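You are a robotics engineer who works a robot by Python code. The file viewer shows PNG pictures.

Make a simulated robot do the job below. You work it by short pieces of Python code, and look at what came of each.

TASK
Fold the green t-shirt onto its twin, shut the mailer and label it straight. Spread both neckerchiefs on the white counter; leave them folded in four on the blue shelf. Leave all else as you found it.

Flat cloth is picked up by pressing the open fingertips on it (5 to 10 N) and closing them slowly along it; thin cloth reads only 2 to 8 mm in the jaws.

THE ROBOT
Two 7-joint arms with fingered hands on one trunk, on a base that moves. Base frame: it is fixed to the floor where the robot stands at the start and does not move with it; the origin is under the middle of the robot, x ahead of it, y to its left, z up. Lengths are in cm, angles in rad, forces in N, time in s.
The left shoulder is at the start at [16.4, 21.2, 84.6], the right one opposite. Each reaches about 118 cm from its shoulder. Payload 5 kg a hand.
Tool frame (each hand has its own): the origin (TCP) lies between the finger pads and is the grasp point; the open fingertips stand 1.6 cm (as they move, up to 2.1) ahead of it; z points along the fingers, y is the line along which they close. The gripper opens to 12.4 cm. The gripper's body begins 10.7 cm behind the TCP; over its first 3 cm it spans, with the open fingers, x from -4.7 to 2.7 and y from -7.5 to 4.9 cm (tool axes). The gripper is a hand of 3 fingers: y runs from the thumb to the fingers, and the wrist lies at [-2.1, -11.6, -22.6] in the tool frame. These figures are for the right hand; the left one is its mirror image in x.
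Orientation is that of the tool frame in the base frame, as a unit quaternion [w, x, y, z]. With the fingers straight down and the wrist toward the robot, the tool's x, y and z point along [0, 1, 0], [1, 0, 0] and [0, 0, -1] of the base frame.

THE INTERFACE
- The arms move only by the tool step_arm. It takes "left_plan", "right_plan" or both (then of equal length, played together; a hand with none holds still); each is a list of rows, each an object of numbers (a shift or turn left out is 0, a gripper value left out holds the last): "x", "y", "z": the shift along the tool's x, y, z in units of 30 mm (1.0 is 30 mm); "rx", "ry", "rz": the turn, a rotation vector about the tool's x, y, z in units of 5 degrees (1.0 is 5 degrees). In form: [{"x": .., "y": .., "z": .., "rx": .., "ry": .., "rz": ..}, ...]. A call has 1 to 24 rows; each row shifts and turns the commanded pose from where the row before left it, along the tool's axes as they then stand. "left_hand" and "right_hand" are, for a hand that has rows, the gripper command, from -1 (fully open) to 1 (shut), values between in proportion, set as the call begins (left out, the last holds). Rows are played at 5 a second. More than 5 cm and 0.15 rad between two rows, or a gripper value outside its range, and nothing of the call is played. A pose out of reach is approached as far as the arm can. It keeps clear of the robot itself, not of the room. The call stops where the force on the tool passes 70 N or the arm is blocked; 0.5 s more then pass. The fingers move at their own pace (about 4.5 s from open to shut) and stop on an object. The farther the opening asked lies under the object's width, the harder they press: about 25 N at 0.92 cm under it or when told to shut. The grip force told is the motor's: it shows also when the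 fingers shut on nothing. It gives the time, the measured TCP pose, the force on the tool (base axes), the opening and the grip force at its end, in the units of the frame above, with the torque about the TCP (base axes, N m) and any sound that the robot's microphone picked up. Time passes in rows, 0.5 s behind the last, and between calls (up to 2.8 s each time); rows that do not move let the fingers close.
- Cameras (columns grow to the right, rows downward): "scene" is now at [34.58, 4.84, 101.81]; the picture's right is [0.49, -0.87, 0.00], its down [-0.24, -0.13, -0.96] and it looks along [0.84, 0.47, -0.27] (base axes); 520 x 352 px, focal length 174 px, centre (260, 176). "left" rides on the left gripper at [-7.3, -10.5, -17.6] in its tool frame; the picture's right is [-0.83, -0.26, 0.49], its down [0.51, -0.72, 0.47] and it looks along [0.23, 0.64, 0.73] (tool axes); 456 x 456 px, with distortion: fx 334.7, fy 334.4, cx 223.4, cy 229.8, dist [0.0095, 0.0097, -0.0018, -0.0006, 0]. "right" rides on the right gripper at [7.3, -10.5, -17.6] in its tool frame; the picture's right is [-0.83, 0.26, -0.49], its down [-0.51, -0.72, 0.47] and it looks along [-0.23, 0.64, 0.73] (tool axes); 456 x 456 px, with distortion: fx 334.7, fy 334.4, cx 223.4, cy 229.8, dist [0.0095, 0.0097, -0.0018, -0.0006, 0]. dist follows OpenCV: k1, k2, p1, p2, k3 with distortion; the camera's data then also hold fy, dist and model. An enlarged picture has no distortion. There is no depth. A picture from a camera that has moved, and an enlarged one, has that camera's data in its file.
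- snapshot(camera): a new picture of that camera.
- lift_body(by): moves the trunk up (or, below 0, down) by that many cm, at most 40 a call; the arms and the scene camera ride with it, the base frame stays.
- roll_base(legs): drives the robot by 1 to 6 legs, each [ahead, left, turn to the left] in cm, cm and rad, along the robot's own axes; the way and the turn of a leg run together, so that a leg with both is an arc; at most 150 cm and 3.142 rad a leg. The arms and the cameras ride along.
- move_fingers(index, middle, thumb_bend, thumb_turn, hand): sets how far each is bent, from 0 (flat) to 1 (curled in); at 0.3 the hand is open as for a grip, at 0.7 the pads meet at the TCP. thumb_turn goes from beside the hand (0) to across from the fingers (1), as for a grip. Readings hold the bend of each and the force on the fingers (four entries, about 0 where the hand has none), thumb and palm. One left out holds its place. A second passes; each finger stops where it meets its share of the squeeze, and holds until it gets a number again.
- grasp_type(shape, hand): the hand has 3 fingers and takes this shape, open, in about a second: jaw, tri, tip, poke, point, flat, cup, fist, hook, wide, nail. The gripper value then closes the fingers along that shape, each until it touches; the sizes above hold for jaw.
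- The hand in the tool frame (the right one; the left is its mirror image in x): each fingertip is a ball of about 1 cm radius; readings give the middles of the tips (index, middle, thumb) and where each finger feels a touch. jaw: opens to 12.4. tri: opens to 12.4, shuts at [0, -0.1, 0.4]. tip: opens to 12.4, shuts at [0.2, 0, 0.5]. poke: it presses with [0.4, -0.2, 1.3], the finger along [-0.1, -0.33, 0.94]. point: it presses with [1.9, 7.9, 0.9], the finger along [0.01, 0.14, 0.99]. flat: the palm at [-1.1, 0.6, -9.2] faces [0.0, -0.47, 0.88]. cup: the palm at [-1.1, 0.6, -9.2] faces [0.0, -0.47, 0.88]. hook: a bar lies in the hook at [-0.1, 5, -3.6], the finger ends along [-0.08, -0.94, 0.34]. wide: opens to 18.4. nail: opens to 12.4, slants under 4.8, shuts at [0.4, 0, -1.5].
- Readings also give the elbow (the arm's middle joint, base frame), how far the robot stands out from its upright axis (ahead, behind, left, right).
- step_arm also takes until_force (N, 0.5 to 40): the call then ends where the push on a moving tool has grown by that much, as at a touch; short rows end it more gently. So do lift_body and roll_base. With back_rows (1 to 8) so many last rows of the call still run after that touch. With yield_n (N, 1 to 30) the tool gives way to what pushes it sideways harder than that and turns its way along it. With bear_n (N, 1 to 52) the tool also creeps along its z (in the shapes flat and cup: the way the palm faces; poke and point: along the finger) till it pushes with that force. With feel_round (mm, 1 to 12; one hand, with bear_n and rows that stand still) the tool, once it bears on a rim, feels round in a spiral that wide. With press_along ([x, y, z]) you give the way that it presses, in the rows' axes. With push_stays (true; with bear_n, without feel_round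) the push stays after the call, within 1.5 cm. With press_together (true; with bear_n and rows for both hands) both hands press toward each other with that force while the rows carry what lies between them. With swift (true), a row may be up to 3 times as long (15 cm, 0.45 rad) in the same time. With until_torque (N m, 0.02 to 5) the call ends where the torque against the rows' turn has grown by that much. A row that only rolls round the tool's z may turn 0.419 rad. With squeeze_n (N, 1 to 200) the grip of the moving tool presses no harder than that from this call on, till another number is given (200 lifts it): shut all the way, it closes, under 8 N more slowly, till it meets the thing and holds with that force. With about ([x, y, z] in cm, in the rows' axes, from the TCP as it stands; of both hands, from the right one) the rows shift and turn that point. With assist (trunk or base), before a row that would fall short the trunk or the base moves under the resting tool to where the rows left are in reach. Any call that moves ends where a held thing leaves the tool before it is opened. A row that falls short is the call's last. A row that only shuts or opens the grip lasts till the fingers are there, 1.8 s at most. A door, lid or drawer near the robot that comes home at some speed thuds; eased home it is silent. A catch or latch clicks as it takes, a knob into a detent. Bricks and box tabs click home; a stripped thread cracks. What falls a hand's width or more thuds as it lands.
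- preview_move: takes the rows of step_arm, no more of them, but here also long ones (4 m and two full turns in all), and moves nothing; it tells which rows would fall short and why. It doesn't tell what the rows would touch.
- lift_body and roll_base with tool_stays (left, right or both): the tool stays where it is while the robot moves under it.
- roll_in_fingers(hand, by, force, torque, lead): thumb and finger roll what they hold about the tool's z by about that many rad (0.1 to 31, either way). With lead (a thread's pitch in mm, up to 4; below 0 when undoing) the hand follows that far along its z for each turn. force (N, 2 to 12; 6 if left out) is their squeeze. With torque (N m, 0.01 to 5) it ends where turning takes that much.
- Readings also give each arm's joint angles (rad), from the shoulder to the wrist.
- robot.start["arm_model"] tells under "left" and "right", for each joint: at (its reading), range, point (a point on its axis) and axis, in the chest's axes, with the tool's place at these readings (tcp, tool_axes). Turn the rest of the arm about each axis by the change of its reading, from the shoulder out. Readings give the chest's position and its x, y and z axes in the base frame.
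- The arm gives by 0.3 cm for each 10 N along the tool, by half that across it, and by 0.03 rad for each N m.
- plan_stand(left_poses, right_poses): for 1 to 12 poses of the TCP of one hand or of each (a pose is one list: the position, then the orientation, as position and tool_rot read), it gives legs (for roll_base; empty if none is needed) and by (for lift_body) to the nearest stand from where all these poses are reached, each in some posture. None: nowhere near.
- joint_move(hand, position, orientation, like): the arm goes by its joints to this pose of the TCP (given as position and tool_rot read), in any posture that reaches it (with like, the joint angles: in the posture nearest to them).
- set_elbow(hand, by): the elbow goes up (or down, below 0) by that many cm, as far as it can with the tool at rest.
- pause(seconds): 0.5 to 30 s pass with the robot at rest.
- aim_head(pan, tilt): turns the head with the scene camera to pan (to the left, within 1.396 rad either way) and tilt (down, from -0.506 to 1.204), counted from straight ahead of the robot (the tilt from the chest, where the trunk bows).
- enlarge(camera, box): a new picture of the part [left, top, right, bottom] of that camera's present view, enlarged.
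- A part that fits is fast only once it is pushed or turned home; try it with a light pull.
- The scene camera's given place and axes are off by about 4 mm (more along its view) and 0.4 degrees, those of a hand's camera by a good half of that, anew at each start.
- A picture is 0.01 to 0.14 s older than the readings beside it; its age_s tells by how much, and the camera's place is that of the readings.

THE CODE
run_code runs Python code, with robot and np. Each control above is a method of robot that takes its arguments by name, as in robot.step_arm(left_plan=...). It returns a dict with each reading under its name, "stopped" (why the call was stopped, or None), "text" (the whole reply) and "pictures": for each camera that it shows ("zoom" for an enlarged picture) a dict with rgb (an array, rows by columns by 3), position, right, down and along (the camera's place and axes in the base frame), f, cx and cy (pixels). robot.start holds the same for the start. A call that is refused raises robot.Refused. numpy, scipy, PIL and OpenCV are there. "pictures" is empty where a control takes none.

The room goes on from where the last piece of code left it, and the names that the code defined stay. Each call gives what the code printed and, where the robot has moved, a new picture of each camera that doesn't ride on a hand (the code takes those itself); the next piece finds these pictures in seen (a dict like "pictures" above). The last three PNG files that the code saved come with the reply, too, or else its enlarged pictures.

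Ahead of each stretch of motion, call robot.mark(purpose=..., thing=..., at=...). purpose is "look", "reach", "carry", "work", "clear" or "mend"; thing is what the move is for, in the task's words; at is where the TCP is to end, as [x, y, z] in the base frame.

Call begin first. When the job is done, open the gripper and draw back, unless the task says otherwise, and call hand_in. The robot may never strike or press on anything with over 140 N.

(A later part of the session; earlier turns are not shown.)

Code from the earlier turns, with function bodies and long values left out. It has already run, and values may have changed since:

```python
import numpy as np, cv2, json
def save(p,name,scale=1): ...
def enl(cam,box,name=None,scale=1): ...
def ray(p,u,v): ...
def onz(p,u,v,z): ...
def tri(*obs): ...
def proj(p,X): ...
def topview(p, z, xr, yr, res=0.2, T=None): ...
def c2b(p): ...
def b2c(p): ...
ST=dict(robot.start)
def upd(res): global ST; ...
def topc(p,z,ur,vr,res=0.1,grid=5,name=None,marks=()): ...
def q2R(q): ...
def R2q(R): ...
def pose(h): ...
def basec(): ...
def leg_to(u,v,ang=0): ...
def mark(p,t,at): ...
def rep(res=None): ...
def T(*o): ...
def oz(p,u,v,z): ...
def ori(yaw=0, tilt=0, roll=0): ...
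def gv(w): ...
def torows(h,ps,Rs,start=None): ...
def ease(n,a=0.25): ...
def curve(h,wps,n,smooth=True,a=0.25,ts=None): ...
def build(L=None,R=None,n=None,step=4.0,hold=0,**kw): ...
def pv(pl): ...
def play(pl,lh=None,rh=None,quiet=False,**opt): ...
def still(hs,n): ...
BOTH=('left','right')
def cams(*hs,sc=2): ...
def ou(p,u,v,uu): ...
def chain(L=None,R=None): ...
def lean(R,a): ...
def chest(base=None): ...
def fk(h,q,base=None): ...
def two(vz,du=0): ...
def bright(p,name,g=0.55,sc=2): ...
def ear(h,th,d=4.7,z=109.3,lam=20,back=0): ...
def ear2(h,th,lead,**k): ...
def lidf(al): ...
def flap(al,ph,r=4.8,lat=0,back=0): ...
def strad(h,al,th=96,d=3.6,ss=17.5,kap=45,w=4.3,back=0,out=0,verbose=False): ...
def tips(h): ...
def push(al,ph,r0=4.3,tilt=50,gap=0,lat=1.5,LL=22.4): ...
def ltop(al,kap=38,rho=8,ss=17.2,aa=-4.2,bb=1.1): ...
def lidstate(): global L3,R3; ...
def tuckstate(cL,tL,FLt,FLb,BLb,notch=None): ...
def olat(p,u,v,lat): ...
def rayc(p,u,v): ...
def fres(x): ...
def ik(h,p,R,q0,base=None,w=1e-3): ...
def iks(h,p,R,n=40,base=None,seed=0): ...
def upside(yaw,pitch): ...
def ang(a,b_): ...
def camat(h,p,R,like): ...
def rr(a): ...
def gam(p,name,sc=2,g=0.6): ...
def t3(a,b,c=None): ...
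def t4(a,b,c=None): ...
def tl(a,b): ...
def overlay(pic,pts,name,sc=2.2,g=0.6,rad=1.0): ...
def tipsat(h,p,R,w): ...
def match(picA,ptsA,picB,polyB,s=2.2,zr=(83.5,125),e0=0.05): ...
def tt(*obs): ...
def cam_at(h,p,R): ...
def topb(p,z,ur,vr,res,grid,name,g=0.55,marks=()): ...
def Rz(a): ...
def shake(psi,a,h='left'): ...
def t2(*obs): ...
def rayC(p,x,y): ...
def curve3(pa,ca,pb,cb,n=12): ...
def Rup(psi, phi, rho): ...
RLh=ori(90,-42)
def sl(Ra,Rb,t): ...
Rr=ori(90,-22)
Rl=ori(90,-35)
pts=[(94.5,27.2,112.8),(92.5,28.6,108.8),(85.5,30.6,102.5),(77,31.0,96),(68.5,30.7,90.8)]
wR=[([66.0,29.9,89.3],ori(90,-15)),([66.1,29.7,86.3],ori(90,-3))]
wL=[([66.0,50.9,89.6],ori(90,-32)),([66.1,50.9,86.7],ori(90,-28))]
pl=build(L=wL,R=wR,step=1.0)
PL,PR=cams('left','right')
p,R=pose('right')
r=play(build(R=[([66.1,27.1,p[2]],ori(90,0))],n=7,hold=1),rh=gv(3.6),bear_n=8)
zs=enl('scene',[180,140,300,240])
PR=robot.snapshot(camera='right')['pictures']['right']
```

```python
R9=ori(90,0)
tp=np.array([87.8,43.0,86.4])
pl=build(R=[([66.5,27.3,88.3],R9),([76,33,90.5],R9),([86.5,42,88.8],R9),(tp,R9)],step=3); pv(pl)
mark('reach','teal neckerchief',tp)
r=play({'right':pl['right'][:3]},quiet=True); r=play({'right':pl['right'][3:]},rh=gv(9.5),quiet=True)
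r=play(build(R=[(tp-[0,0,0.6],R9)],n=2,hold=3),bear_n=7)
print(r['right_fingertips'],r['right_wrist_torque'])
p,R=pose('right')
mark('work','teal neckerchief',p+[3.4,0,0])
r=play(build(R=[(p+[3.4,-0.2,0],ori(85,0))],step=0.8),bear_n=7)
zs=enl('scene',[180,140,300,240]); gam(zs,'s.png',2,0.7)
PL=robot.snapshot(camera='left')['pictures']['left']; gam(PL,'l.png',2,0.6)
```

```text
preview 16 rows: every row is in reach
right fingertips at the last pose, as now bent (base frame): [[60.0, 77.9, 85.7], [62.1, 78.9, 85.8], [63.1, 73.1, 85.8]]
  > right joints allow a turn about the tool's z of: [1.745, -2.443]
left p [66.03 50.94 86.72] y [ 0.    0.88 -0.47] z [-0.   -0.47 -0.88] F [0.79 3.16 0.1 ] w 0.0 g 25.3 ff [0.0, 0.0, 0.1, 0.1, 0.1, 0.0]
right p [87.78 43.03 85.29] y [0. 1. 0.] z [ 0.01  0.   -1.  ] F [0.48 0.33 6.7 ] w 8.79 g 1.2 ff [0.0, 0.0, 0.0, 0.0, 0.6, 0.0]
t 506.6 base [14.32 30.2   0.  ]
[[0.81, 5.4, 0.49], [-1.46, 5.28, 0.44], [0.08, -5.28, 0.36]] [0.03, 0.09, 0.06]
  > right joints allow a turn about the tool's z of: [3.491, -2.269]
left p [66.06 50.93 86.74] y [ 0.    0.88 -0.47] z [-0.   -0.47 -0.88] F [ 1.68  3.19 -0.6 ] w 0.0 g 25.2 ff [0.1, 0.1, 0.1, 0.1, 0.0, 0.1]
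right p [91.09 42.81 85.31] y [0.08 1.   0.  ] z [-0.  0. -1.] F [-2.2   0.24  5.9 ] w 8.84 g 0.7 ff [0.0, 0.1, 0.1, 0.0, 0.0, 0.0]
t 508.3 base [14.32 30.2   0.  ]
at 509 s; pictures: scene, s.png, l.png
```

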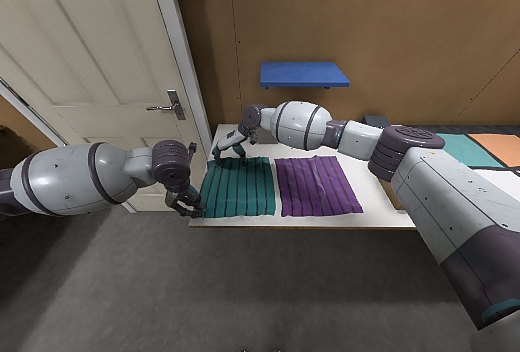

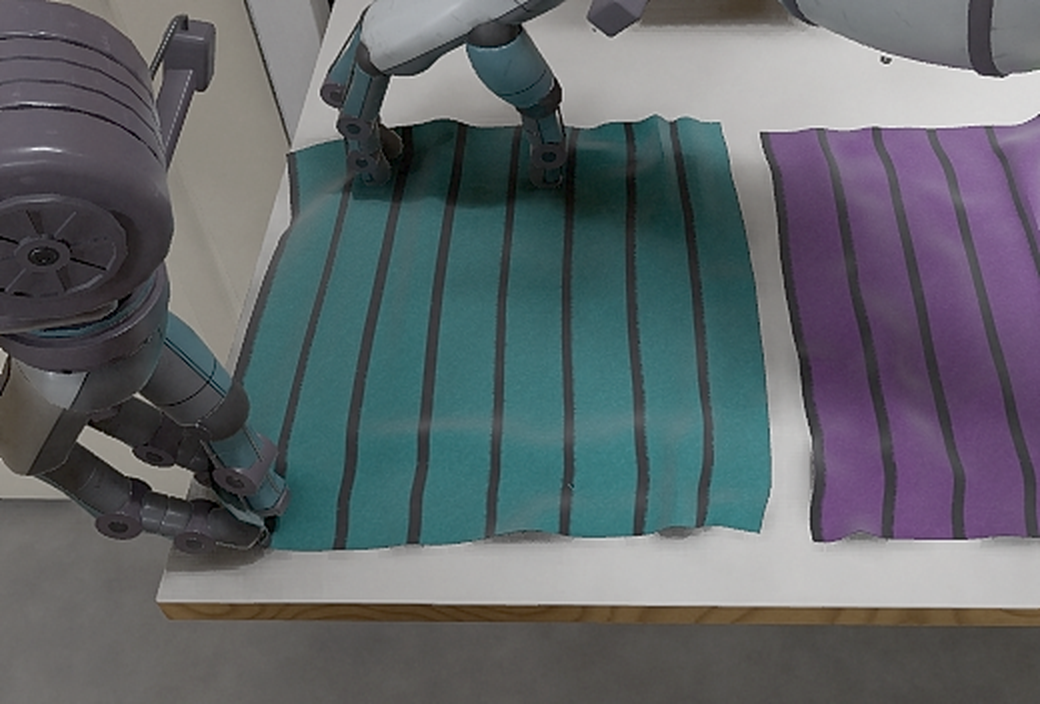

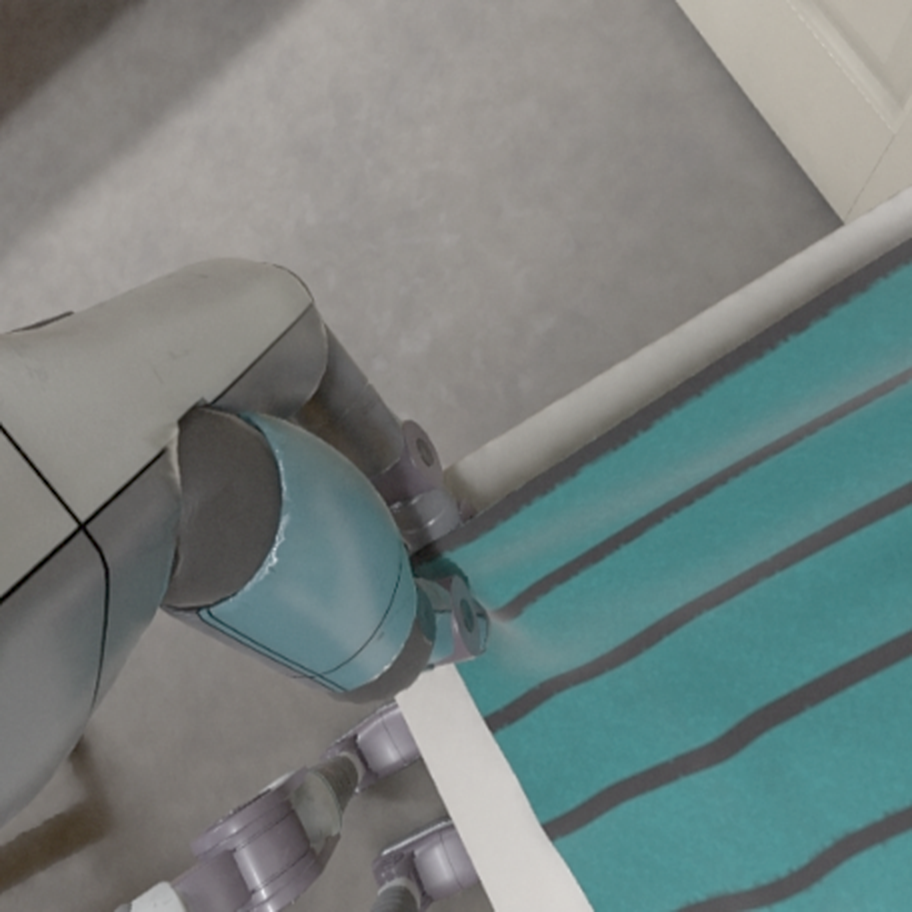

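```python
pL,RL=pose('left')
mark('clear','teal neckerchief',pL+[0,6.5,2.5])
r=play(build(L=[(pL+[0,0.9,0.6],RL)],n=4,hold=1),lh=gv(3.0),quiet=True)
pR,RR=pose('right')
wL=[(pL+[0,5.2,1.2],RL),([68,57,91.5],ori(65,-15)),([77,52,95],ori(0,0))]
wR=[(pR+[0,0,2.5],RR),([88,38,92],ori(60,0)),([77.5,27,95],ori(0,0))]
pl=build(L=wL,R=wR,step=3,ts=[0.25,0.5,1]); pv(pl)
```

```text
preview 21 rows: every row is in reach
left fingertips at the last pose, as now bent (base frame): [[50.9, 79.6, 94.5], [50.0, 81.8, 94.5], [46.0, 78.3, 94.7]]
right fingertips at the last pose, as now bent (base frame): [[63.9, 59.9, 94.2], [64.7, 57.7, 94.4], [54.3, 54.7, 94.4]]
at 510 s; pictures: scene
```

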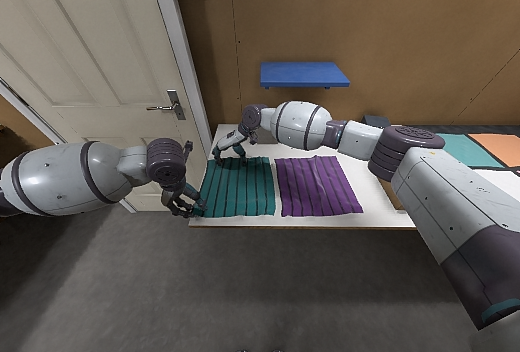

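```python
mark('clear','teal neckerchief',wL[-1][0])
r=play({h:v[:7] for h,v in pl.items()},quiet=True)
r=play({h:v[7:] for h,v in pl.items()},lh=gv(6),rh=gv(6))
zs=enl('scene',[180,130,380,240]); gam(zs,'s.png',2,0.7)
PL,PR=cams('left','right'); gam(PL,'l.png',2,0.6); gam(PR,'r.png',2,0.6); gam(zs,'s.png',2,0.7)
```

```text
> left joints allow a turn about the tool's z of: [4.014, -1.745]
  > right joints allow a turn about the tool's z of: [1.571, -4.363]
left p [77.   51.97 95.06] y [ 1. -0.  0.] z [ 0. -0. -1.] F [-0.96  0.55 -0.2 ] w 5.78 g 0.0 ff [0.0, 0.0, 0.0, 0.0, 0.1, 0.0]
right p [77.59 26.95 94.78] y [ 1.   -0.   -0.01] z [-0.01 -0.   -1.  ] F [ 0.7  -0.87  0.2 ] w 5.94 g 0.1 ff [0.1, 0.0, 0.1, 0.0, 0.0, 0.0]
t 515.2 base [14.32 30.2   0.  ]
at 515 s; pictures: scene, l.png, r.png, s.png
```

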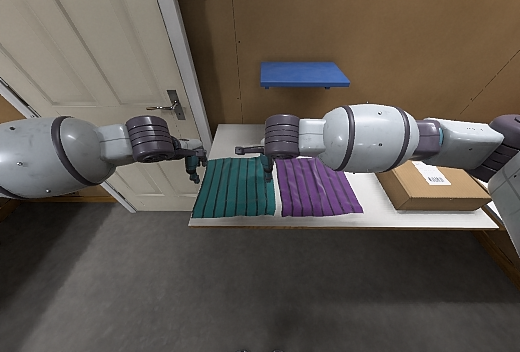

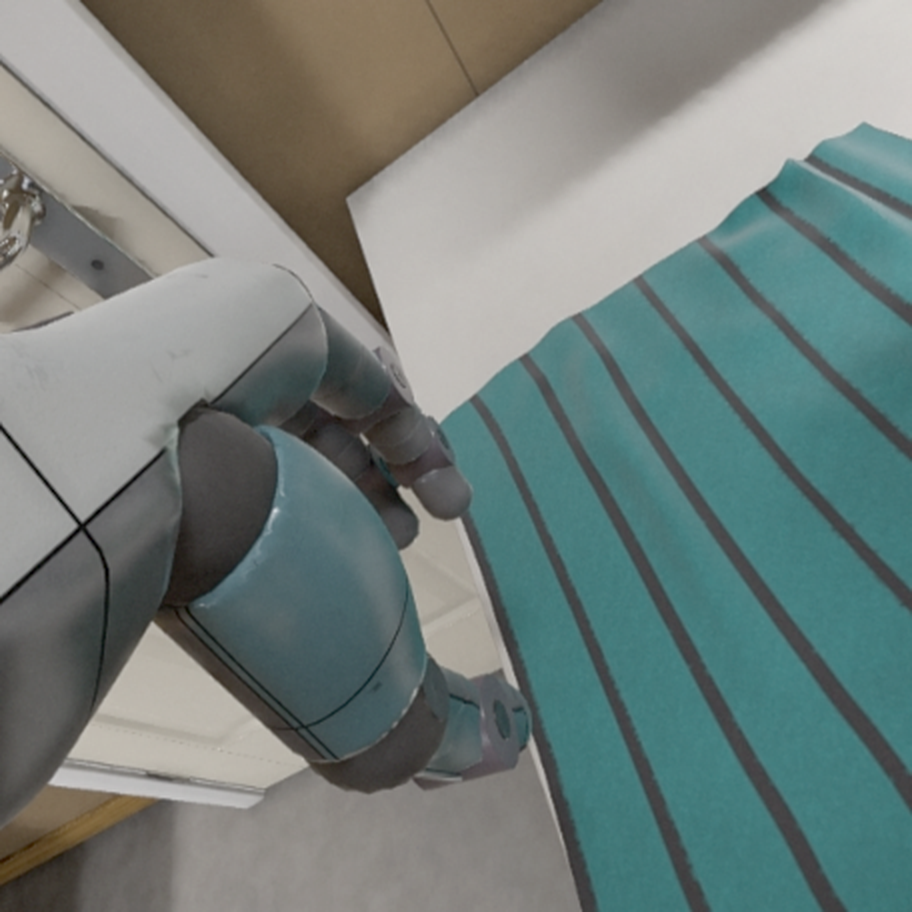

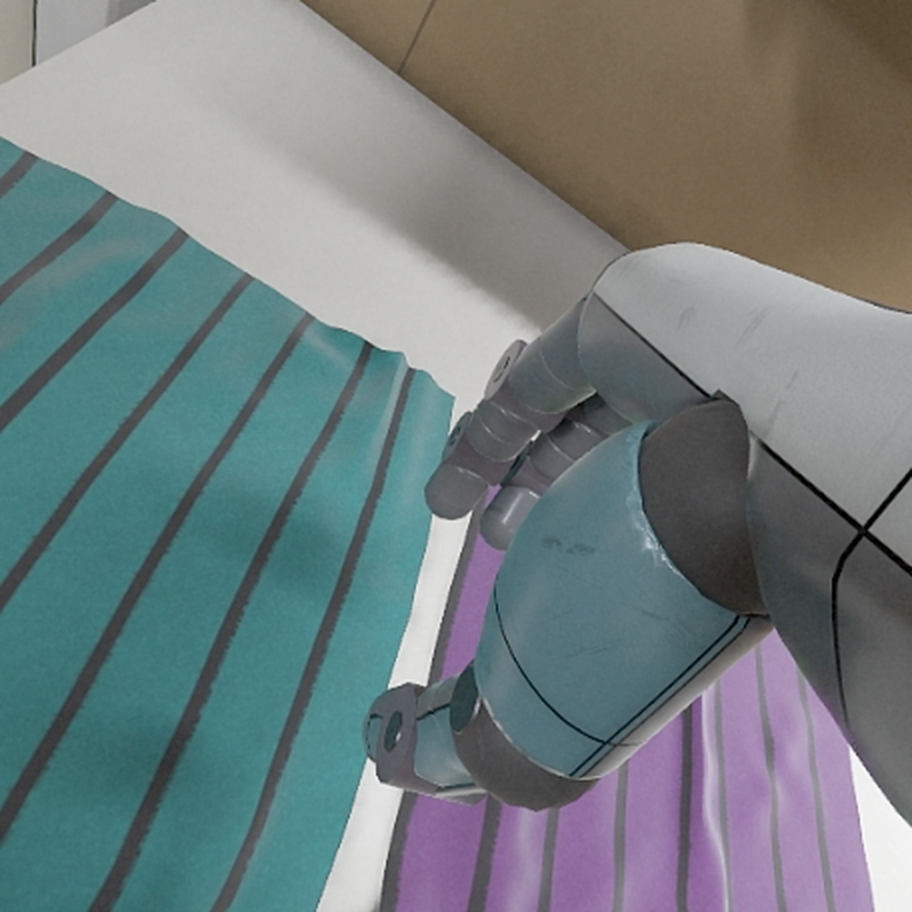

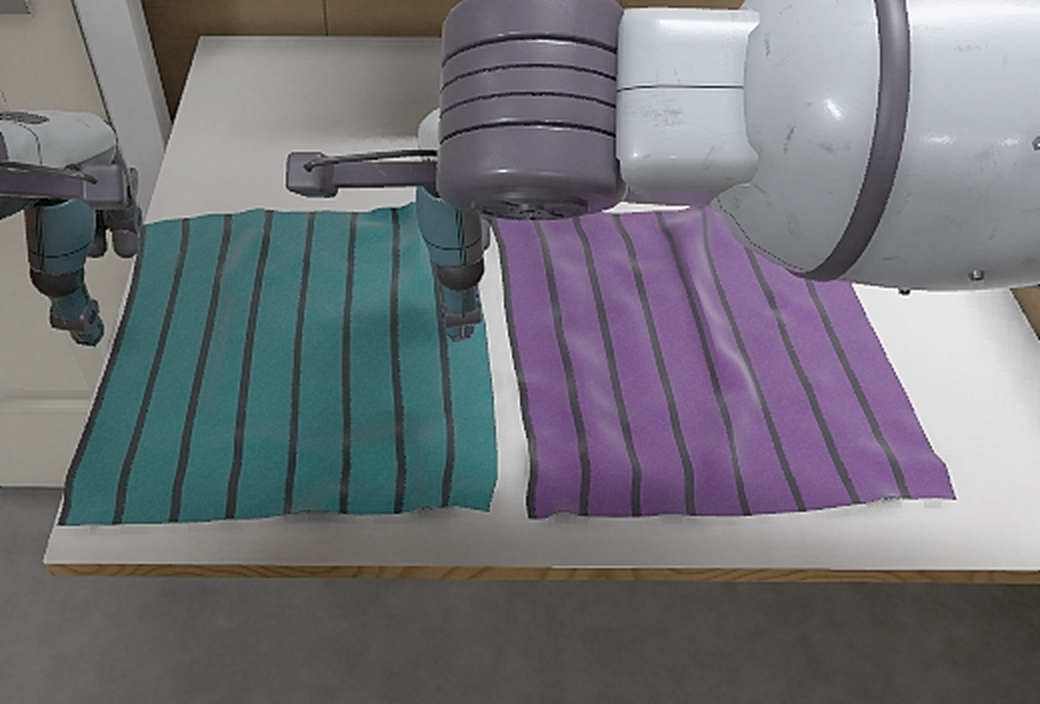

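```python
topb(zs,84.4,(58,100),(-12,58),0.07,2,'ts.png',g=0.7)
topb(PL,84.4,(66,100),(22,58),0.04,2,'tl.png')
topb(PR,84.4,(66,100),(14,50),0.04,2,'tr.png')
for nm,(x,y) in dict(B=(59,525),C=(490,511),A=(143,226),pNL=(528,519),pNR=(956,499),ctr=(44,562)).items(): print(nm,oz(zs,x/2,y/2,84.4))
print('D',oz(PR,455/2,398/2,84.4),oz(PL,864/2,123/2,84.4),t2((PR,455,398),(PL,864,123)))
```

```text
B [64.4  54.23 84.4 ]
C [65.5  25.13 84.4 ]
A [93.4  54.38 84.4 ]
pNL [64.9  22.59 84.4 ]
pNR [66.48 -6.99 84.4 ]
ctr [61.74 54.52 84.4 ]
D [96.06 26.3  84.4 ] [96.3  25.84 84.4 ] (array([95.1, 26.6, 85.5]), array([0.08, 0.08]))
at 515 s; pictures: ts.png, tl.png, tr.png
```

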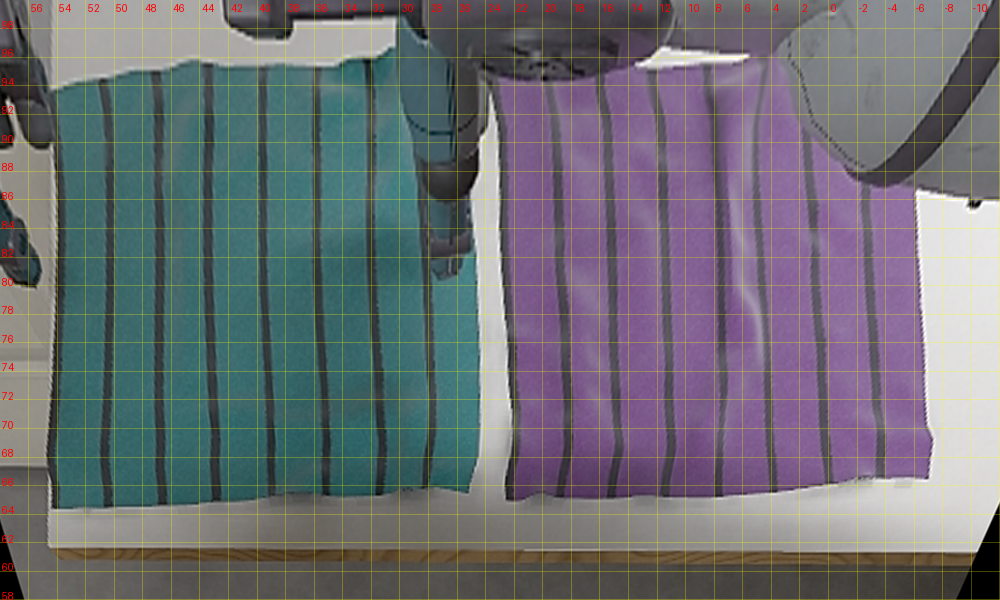

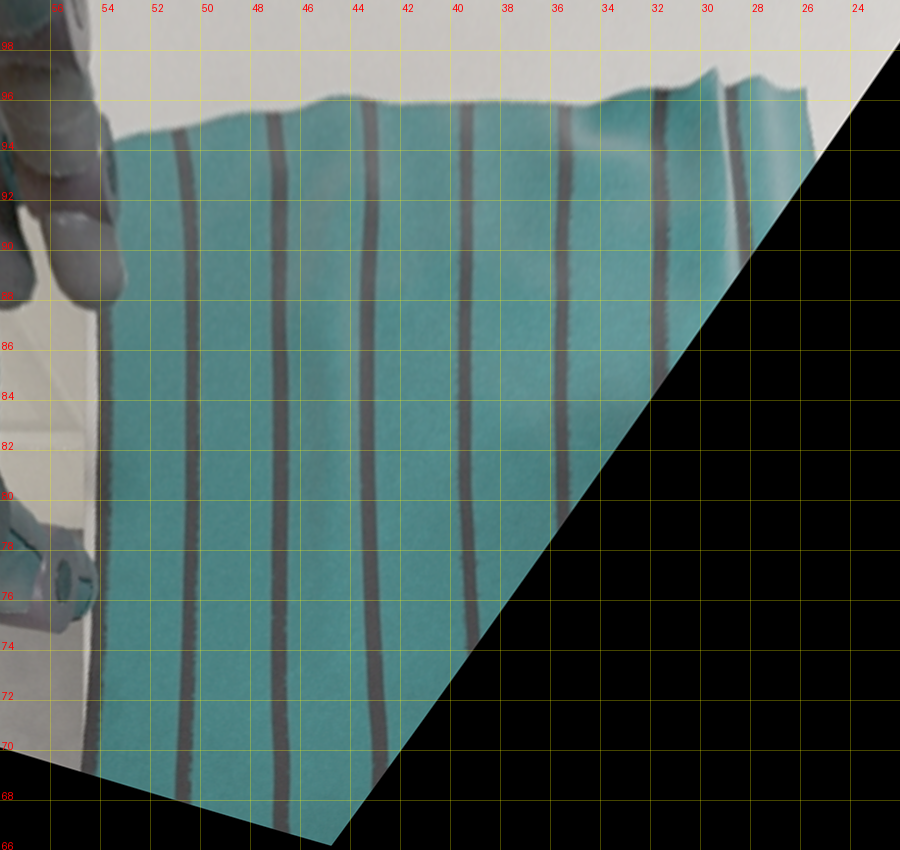

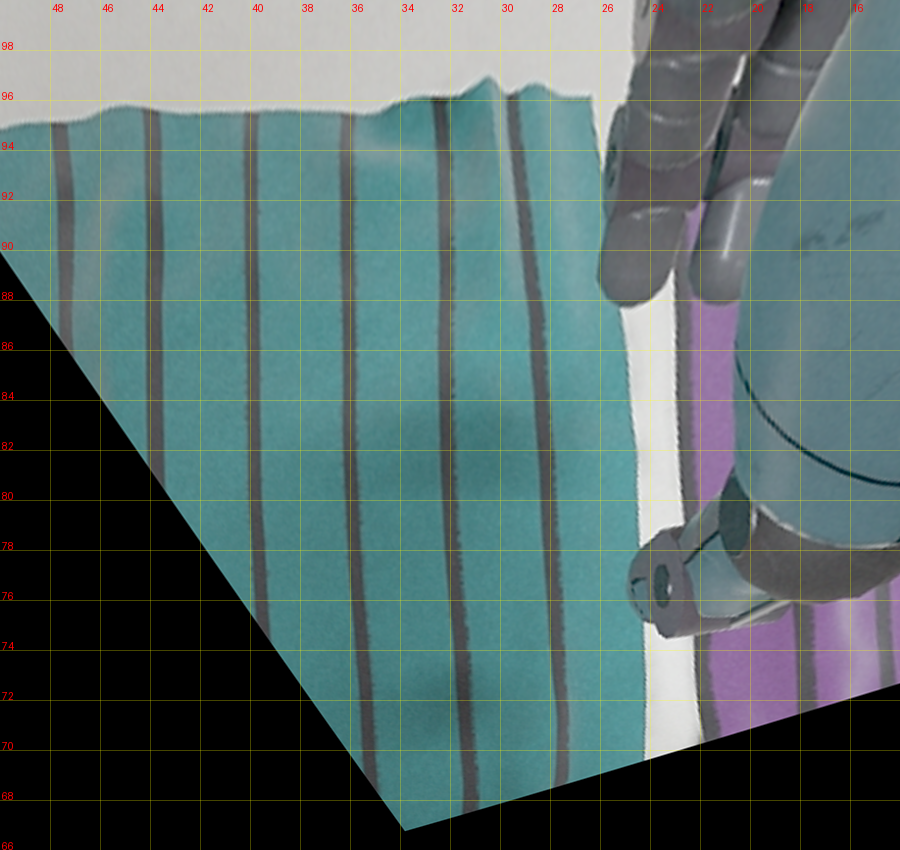

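```python
R2=ori(2,0)
pLt=np.array([79.75,51.3,86.5]); pRt=np.array([80.5,27.6,86.5])
mark('reach','teal neckerchief',pRt)
r=play(build(L=[(pLt,R2)],R=[(pRt,R2)],step=2.0,hold=1))
zs=enl('scene',[180,140,300,230]); gam(zs,'s.png',2,0.6)
zl=enl('left',[150,150,420,420]); zr=enl('right',[36,150,306,420])
for h,z,n in(('left',zl,'l.png'),('right',zr,'r.png')):
    p,R=pose(h); overlay(z,tipsat(h,np.r_[p[:2],85.6],R,ST[h+'_width'])-[0,0,0.8],n,sc=2)
print(tips('left'),tips('right'))
```

```text
> left joints allow a turn about the tool's z of: [4.014, -1.745]
  > right joints allow a turn about the tool's z of: [1.571, -4.189]
left p [79.73 51.34 86.4 ] y [1.   0.04 0.  ] z [ 0.  0. -1.] F [-0.5   0.34  0.  ] w 5.78 g 0.0 ff [0.0, 0.0, 0.0, 0.0, 0.0, 0.0]
right p [80.58 27.66 86.45] y [1.   0.04 0.  ] z [ 0. -0. -1.] F [ 0.2  -0.75  0.1 ] w 5.94 g 0.0 ff [0.0, 0.1, 0.1, 0.0, 0.0, 0.1]
t 516.9 base [14.32 30.2   0.  ]
[[83.69 50.73 85.98]
 [83.64 53.11 85.87]
 [75.72 51.18 86.06]] [[84.46 28.63 85.94]
 [84.7  26.31 85.98]
 [76.53 27.49 86.08]]
at 517 s; pictures: scene, s.png, l.png, r.png
```

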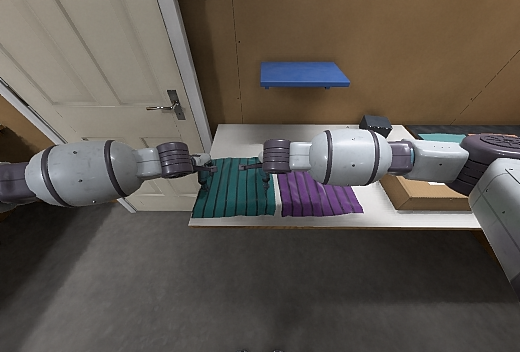

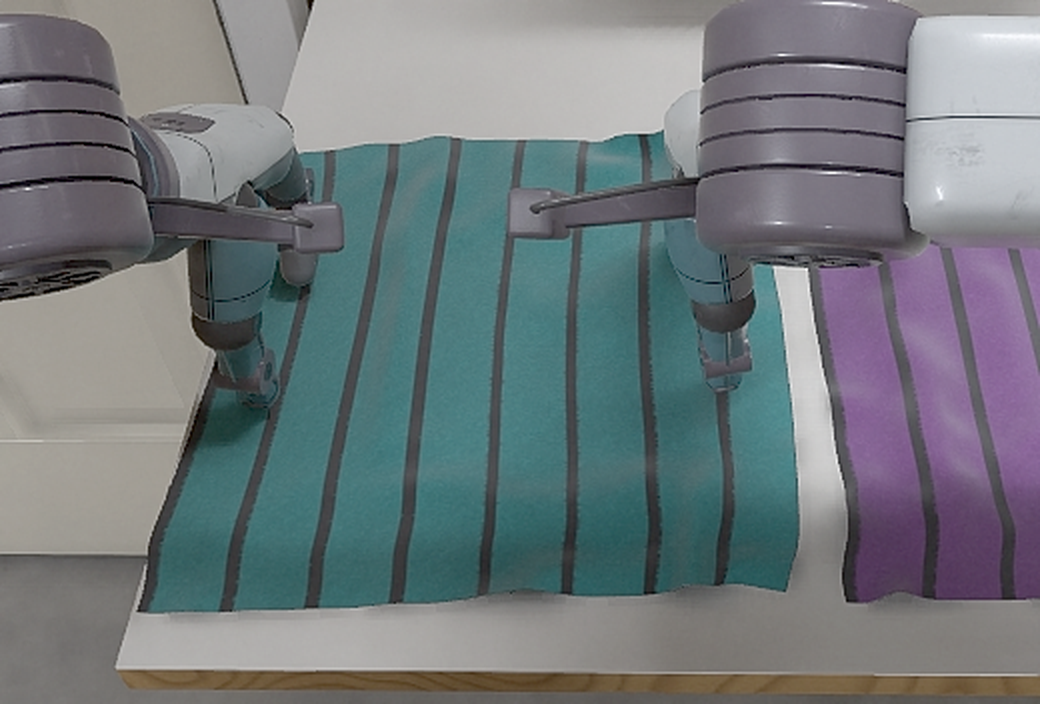

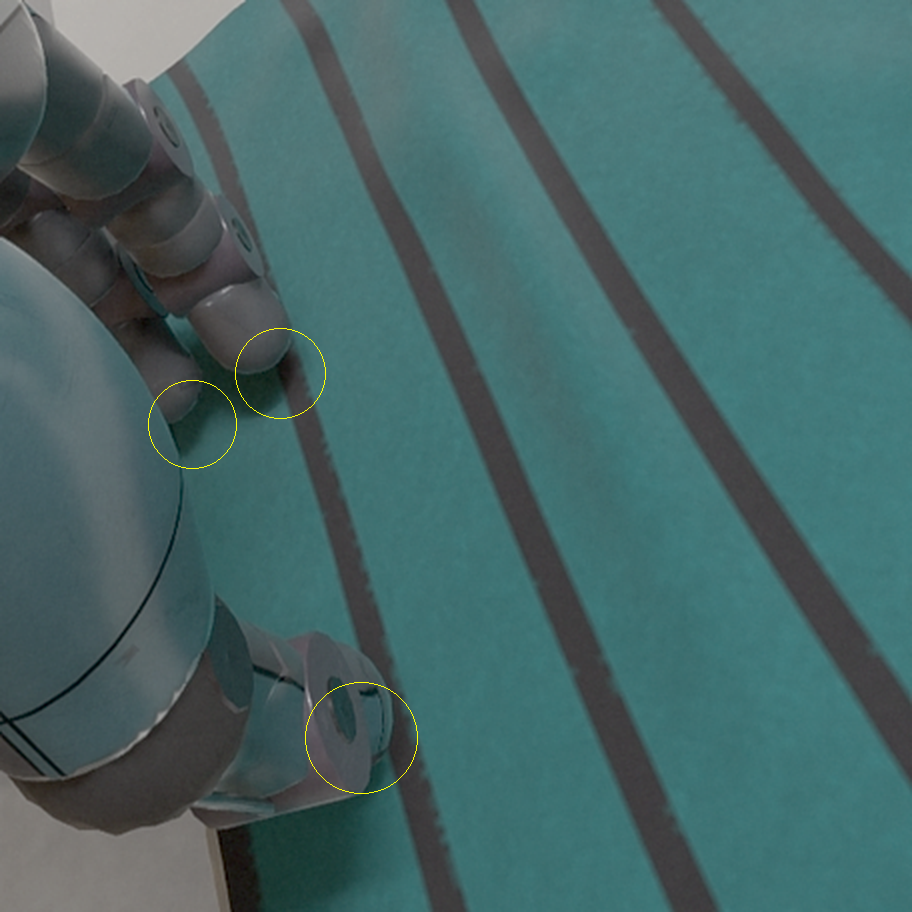

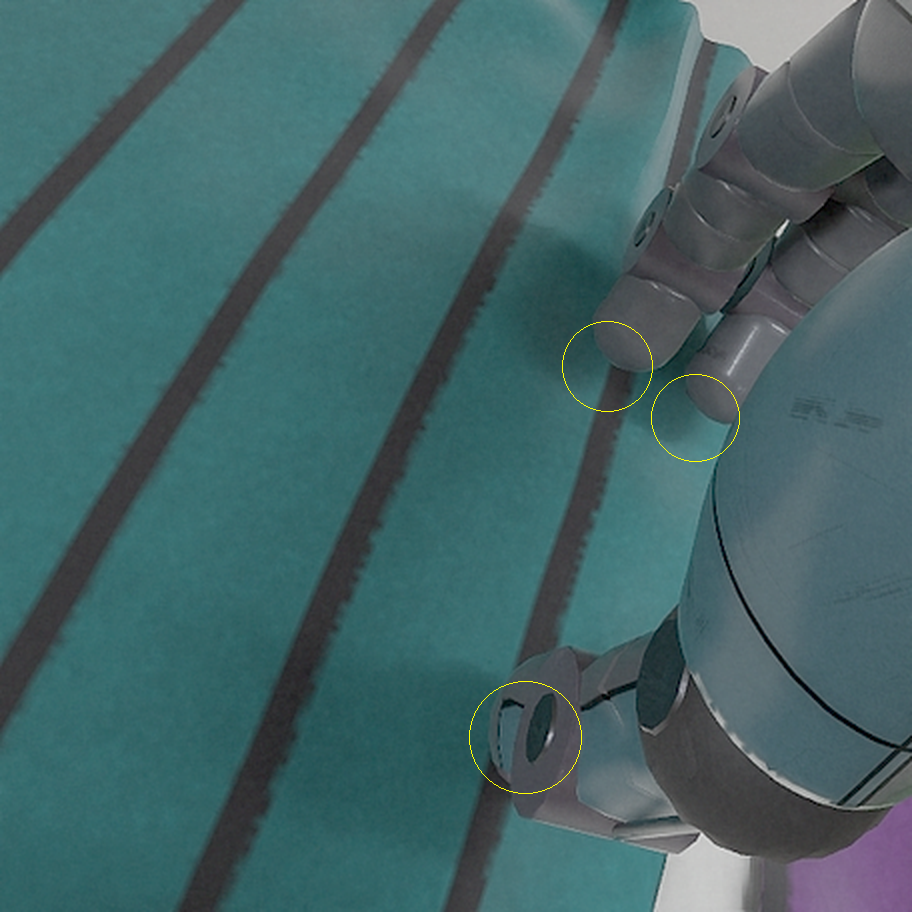

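```python
z1=enl('scene',[196,160,232,196]); z2=enl('scene',[250,160,286,196])
overlay(z1,tips('left'),'a.png',sc=2); overlay(z2,tips('right'),'b.png',sc=2)
for nm,(x,y) in dict(nl=(200,609),fl=(318,152),nr=(735,585),fr=(645,134)).items(): print(nm,oz(zs,x/2,y/2,84.35))
```

```text
nl [64.56 51.55 84.35]
fl [94.31 51.47 84.35]
nr [65.81 27.51 84.35]
fr [95.91 32.11 84.35]
at 517 s; pictures: a.png, b.png
```

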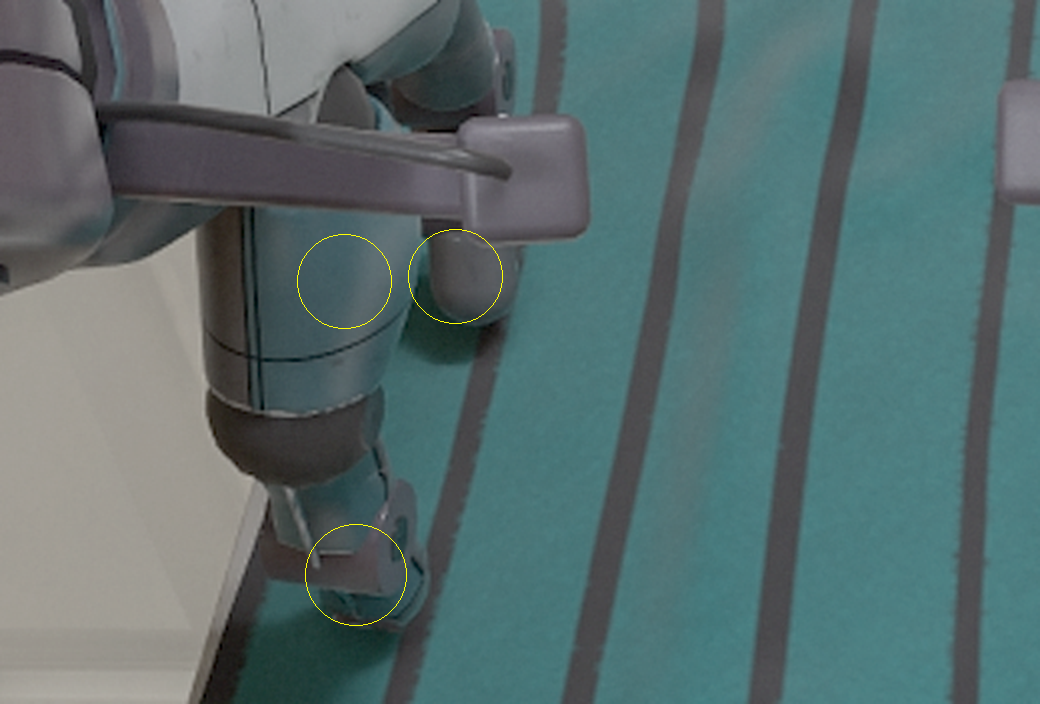

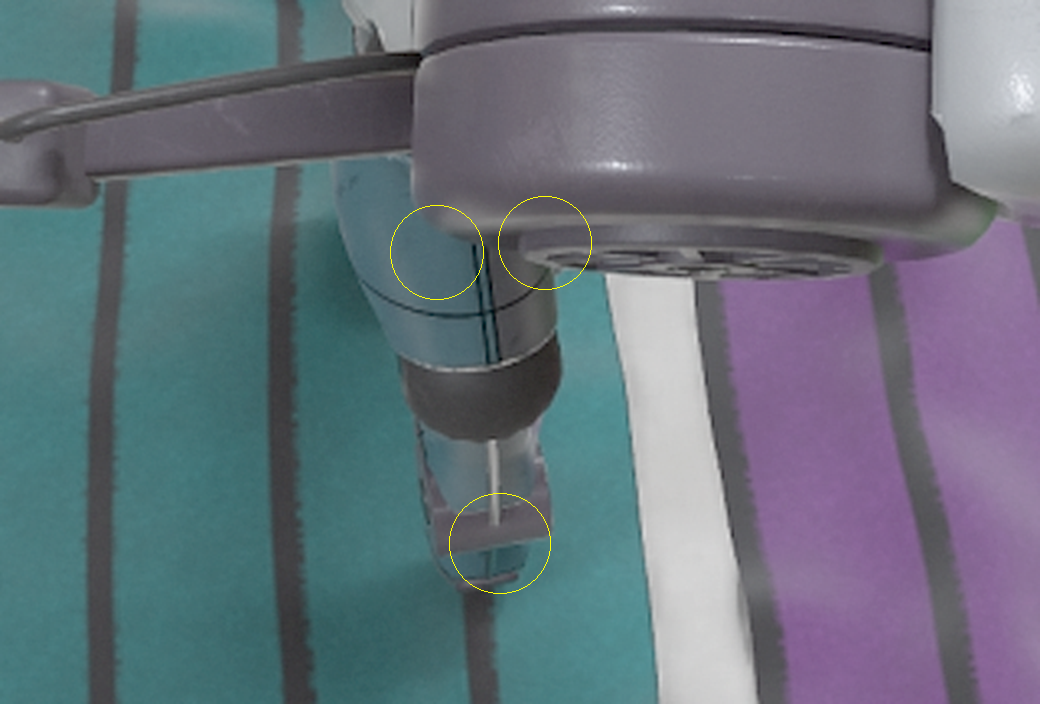

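```python
mark('work','teal neckerchief',[80.5,27.6,85.6])
r=play(build(L=[([79.6,51.3,86.0],R2)],R=[([80.5,27.6,86.0],R2)],n=2,hold=4),bear_n=7)
print(r['left_wrist_torque'],r['right_wrist_torque'])
r=play(still(BOTH,13),lh=1,rh=1,bear_n=7)
zs=enl('scene',[180,140,300,230]); gam(zs,'s.png',2,0.6)
zl=enl('left',[150,150,420,420]); zr=enl('right',[36,150,306,420]); gam(zl,'l.png',2,0.6); gam(zr,'r.png',2,0.6)
```

```text
> left joints allow a turn about the tool's z of: [4.014, -1.745]
  > right joints allow a turn about the tool's z of: [1.571, -4.189]
left p [79.63 51.38 85.76] y [1.   0.04 0.  ] z [ 0.  0. -1.] F [0.61 1.81 8.1 ] w 5.97 g 0.2 ff [0.3, 0.1, 0.1, 0.0, 0.0, 0.0]
right p [80.48 27.56 85.36] y [1.   0.03 0.  ] z [ 0.  0. -1.] F [ 0.62 -1.05  6.3 ] w 6.02 g 0.0 ff [0.0, 0.1, 0.0, 0.0, 2.6, 0.0]
t 518.6 base [14.32 30.2   0.  ]
[-0.1, -0.1, -0.04] [0.0, 0.13, 0.02]
  > left joints allow a turn about the tool's z of: [4.014, -1.745]
  > right joints allow a turn about the tool's z of: [1.571, -4.189]
left p [79.55 51.34 85.7 ] y [ 1.    0.04 -0.  ] z [-0.  0. -1.] F [-0.34  0.93  6.2 ] w 0.0 g 24.7 ff [0.0, 0.0, 0.1, 0.0, 0.1, 0.1]
right p [80.42 27.62 85.38] y [ 1.    0.04 -0.  ] z [-0.  0. -1.] F [-0.95  0.33  8.1 ] w 0.0 g 25.3 ff [0.1, 0.0, 0.0, 0.0, 0.1, 0.0]
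t 524.6 base [14.32 30.2   0.  ]
at 525 s; pictures: scene, s.png, l.png, r.png
```

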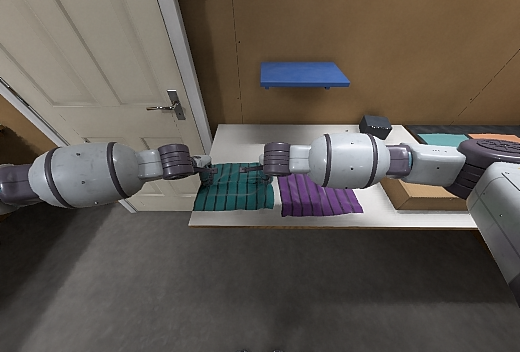

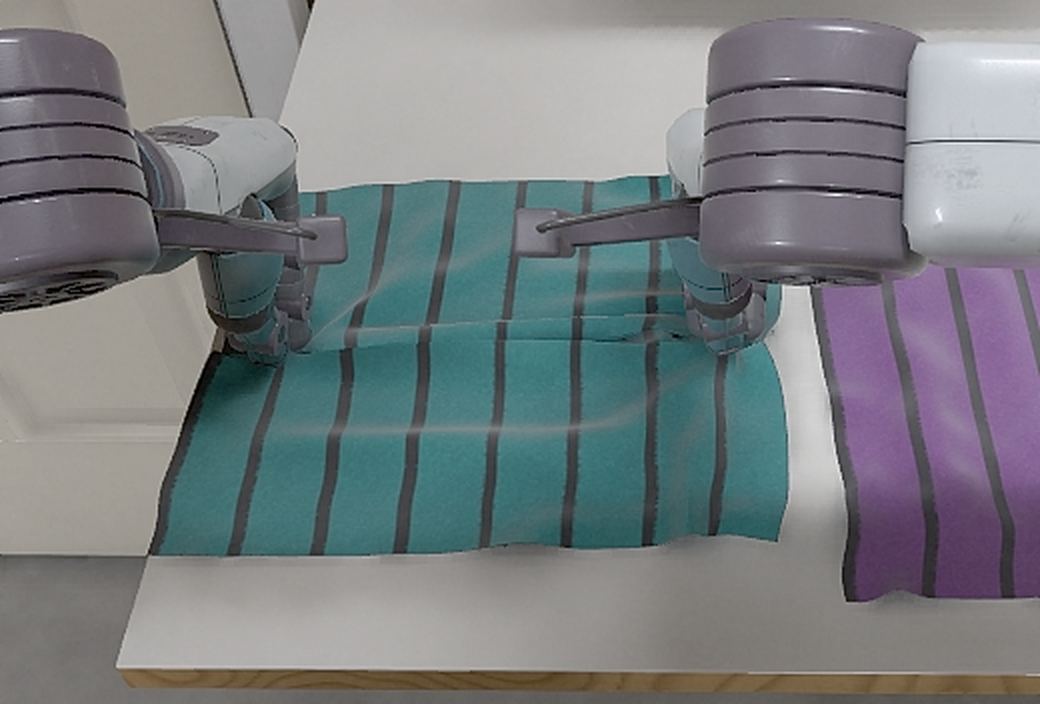

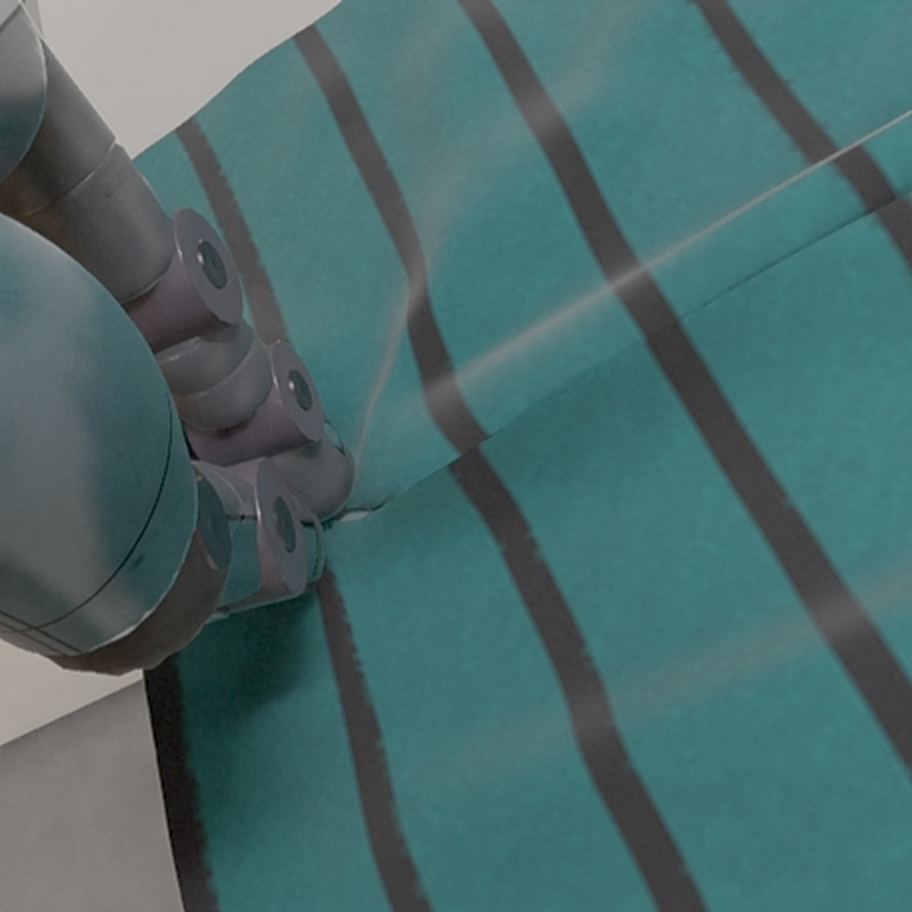

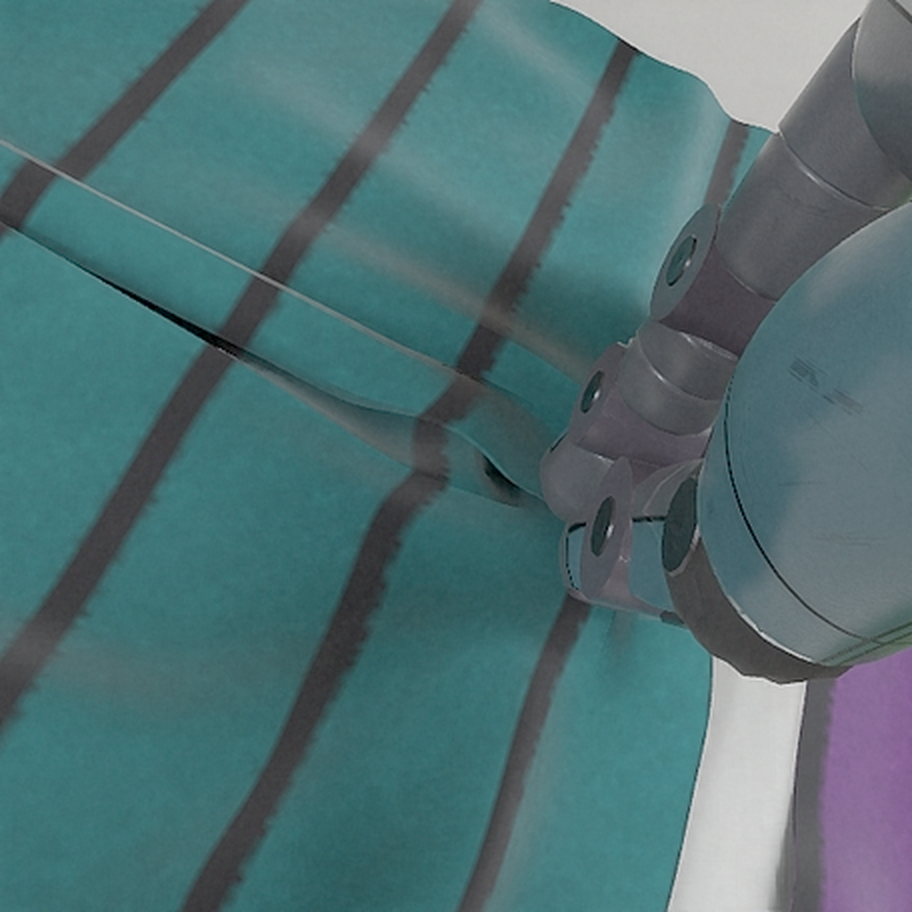

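```python
mark('work','teal neckerchief',[80.4,27.6,89.5])
r=play(build(L=[([79.6,51.1,89.8],R2)],R=[([80.4,27.7,89.5],R2)],step=1.0))
print(r['left_fingertips'],r['right_fingertips'])
zs=enl('scene',[180,140,300,230]); gam(zs,'s.png',2,0.6)
zl=enl('left',[150,150,420,420]); zr=enl('right',[36,150,306,420]); gam(zl,'l.png',2,0.6); gam(zr,'r.png',2,0.6)
```

```text
> left joints allow a turn about the tool's z of: [4.014, -1.745]
  > right joints allow a turn about the tool's z of: [1.571, -4.189]
left p [79.61 51.06 89.43] y [1.   0.03 0.  ] z [ 0.  0. -1.] F [ 0.08  0.41 -0.1 ] w 0.0 g 3.1 ff [0.1, 0.0, 0.0, 0.0, 0.1, 0.1]
right p [80.49 27.66 89.14] y [ 1.    0.04 -0.  ] z [ 0.   -0.01 -1.  ] F [ 0.29 -0.57  0.1 ] w 0.0 g 2.6 ff [0.0, 0.0, 0.0, 0.1, 0.1, 0.0]
t 526.3 base [14.32 30.2   0.  ]
[[-0.84, 0.5, 0.52], [1.57, 0.2, 0.41], [0.23, -0.59, 0.27]] [[0.88, 0.4, 0.55], [-1.63, 0.49, 0.42], [-0.17, -1.02, 0.33]]
at 527 s; pictures: scene, s.png, l.png, r.png
```

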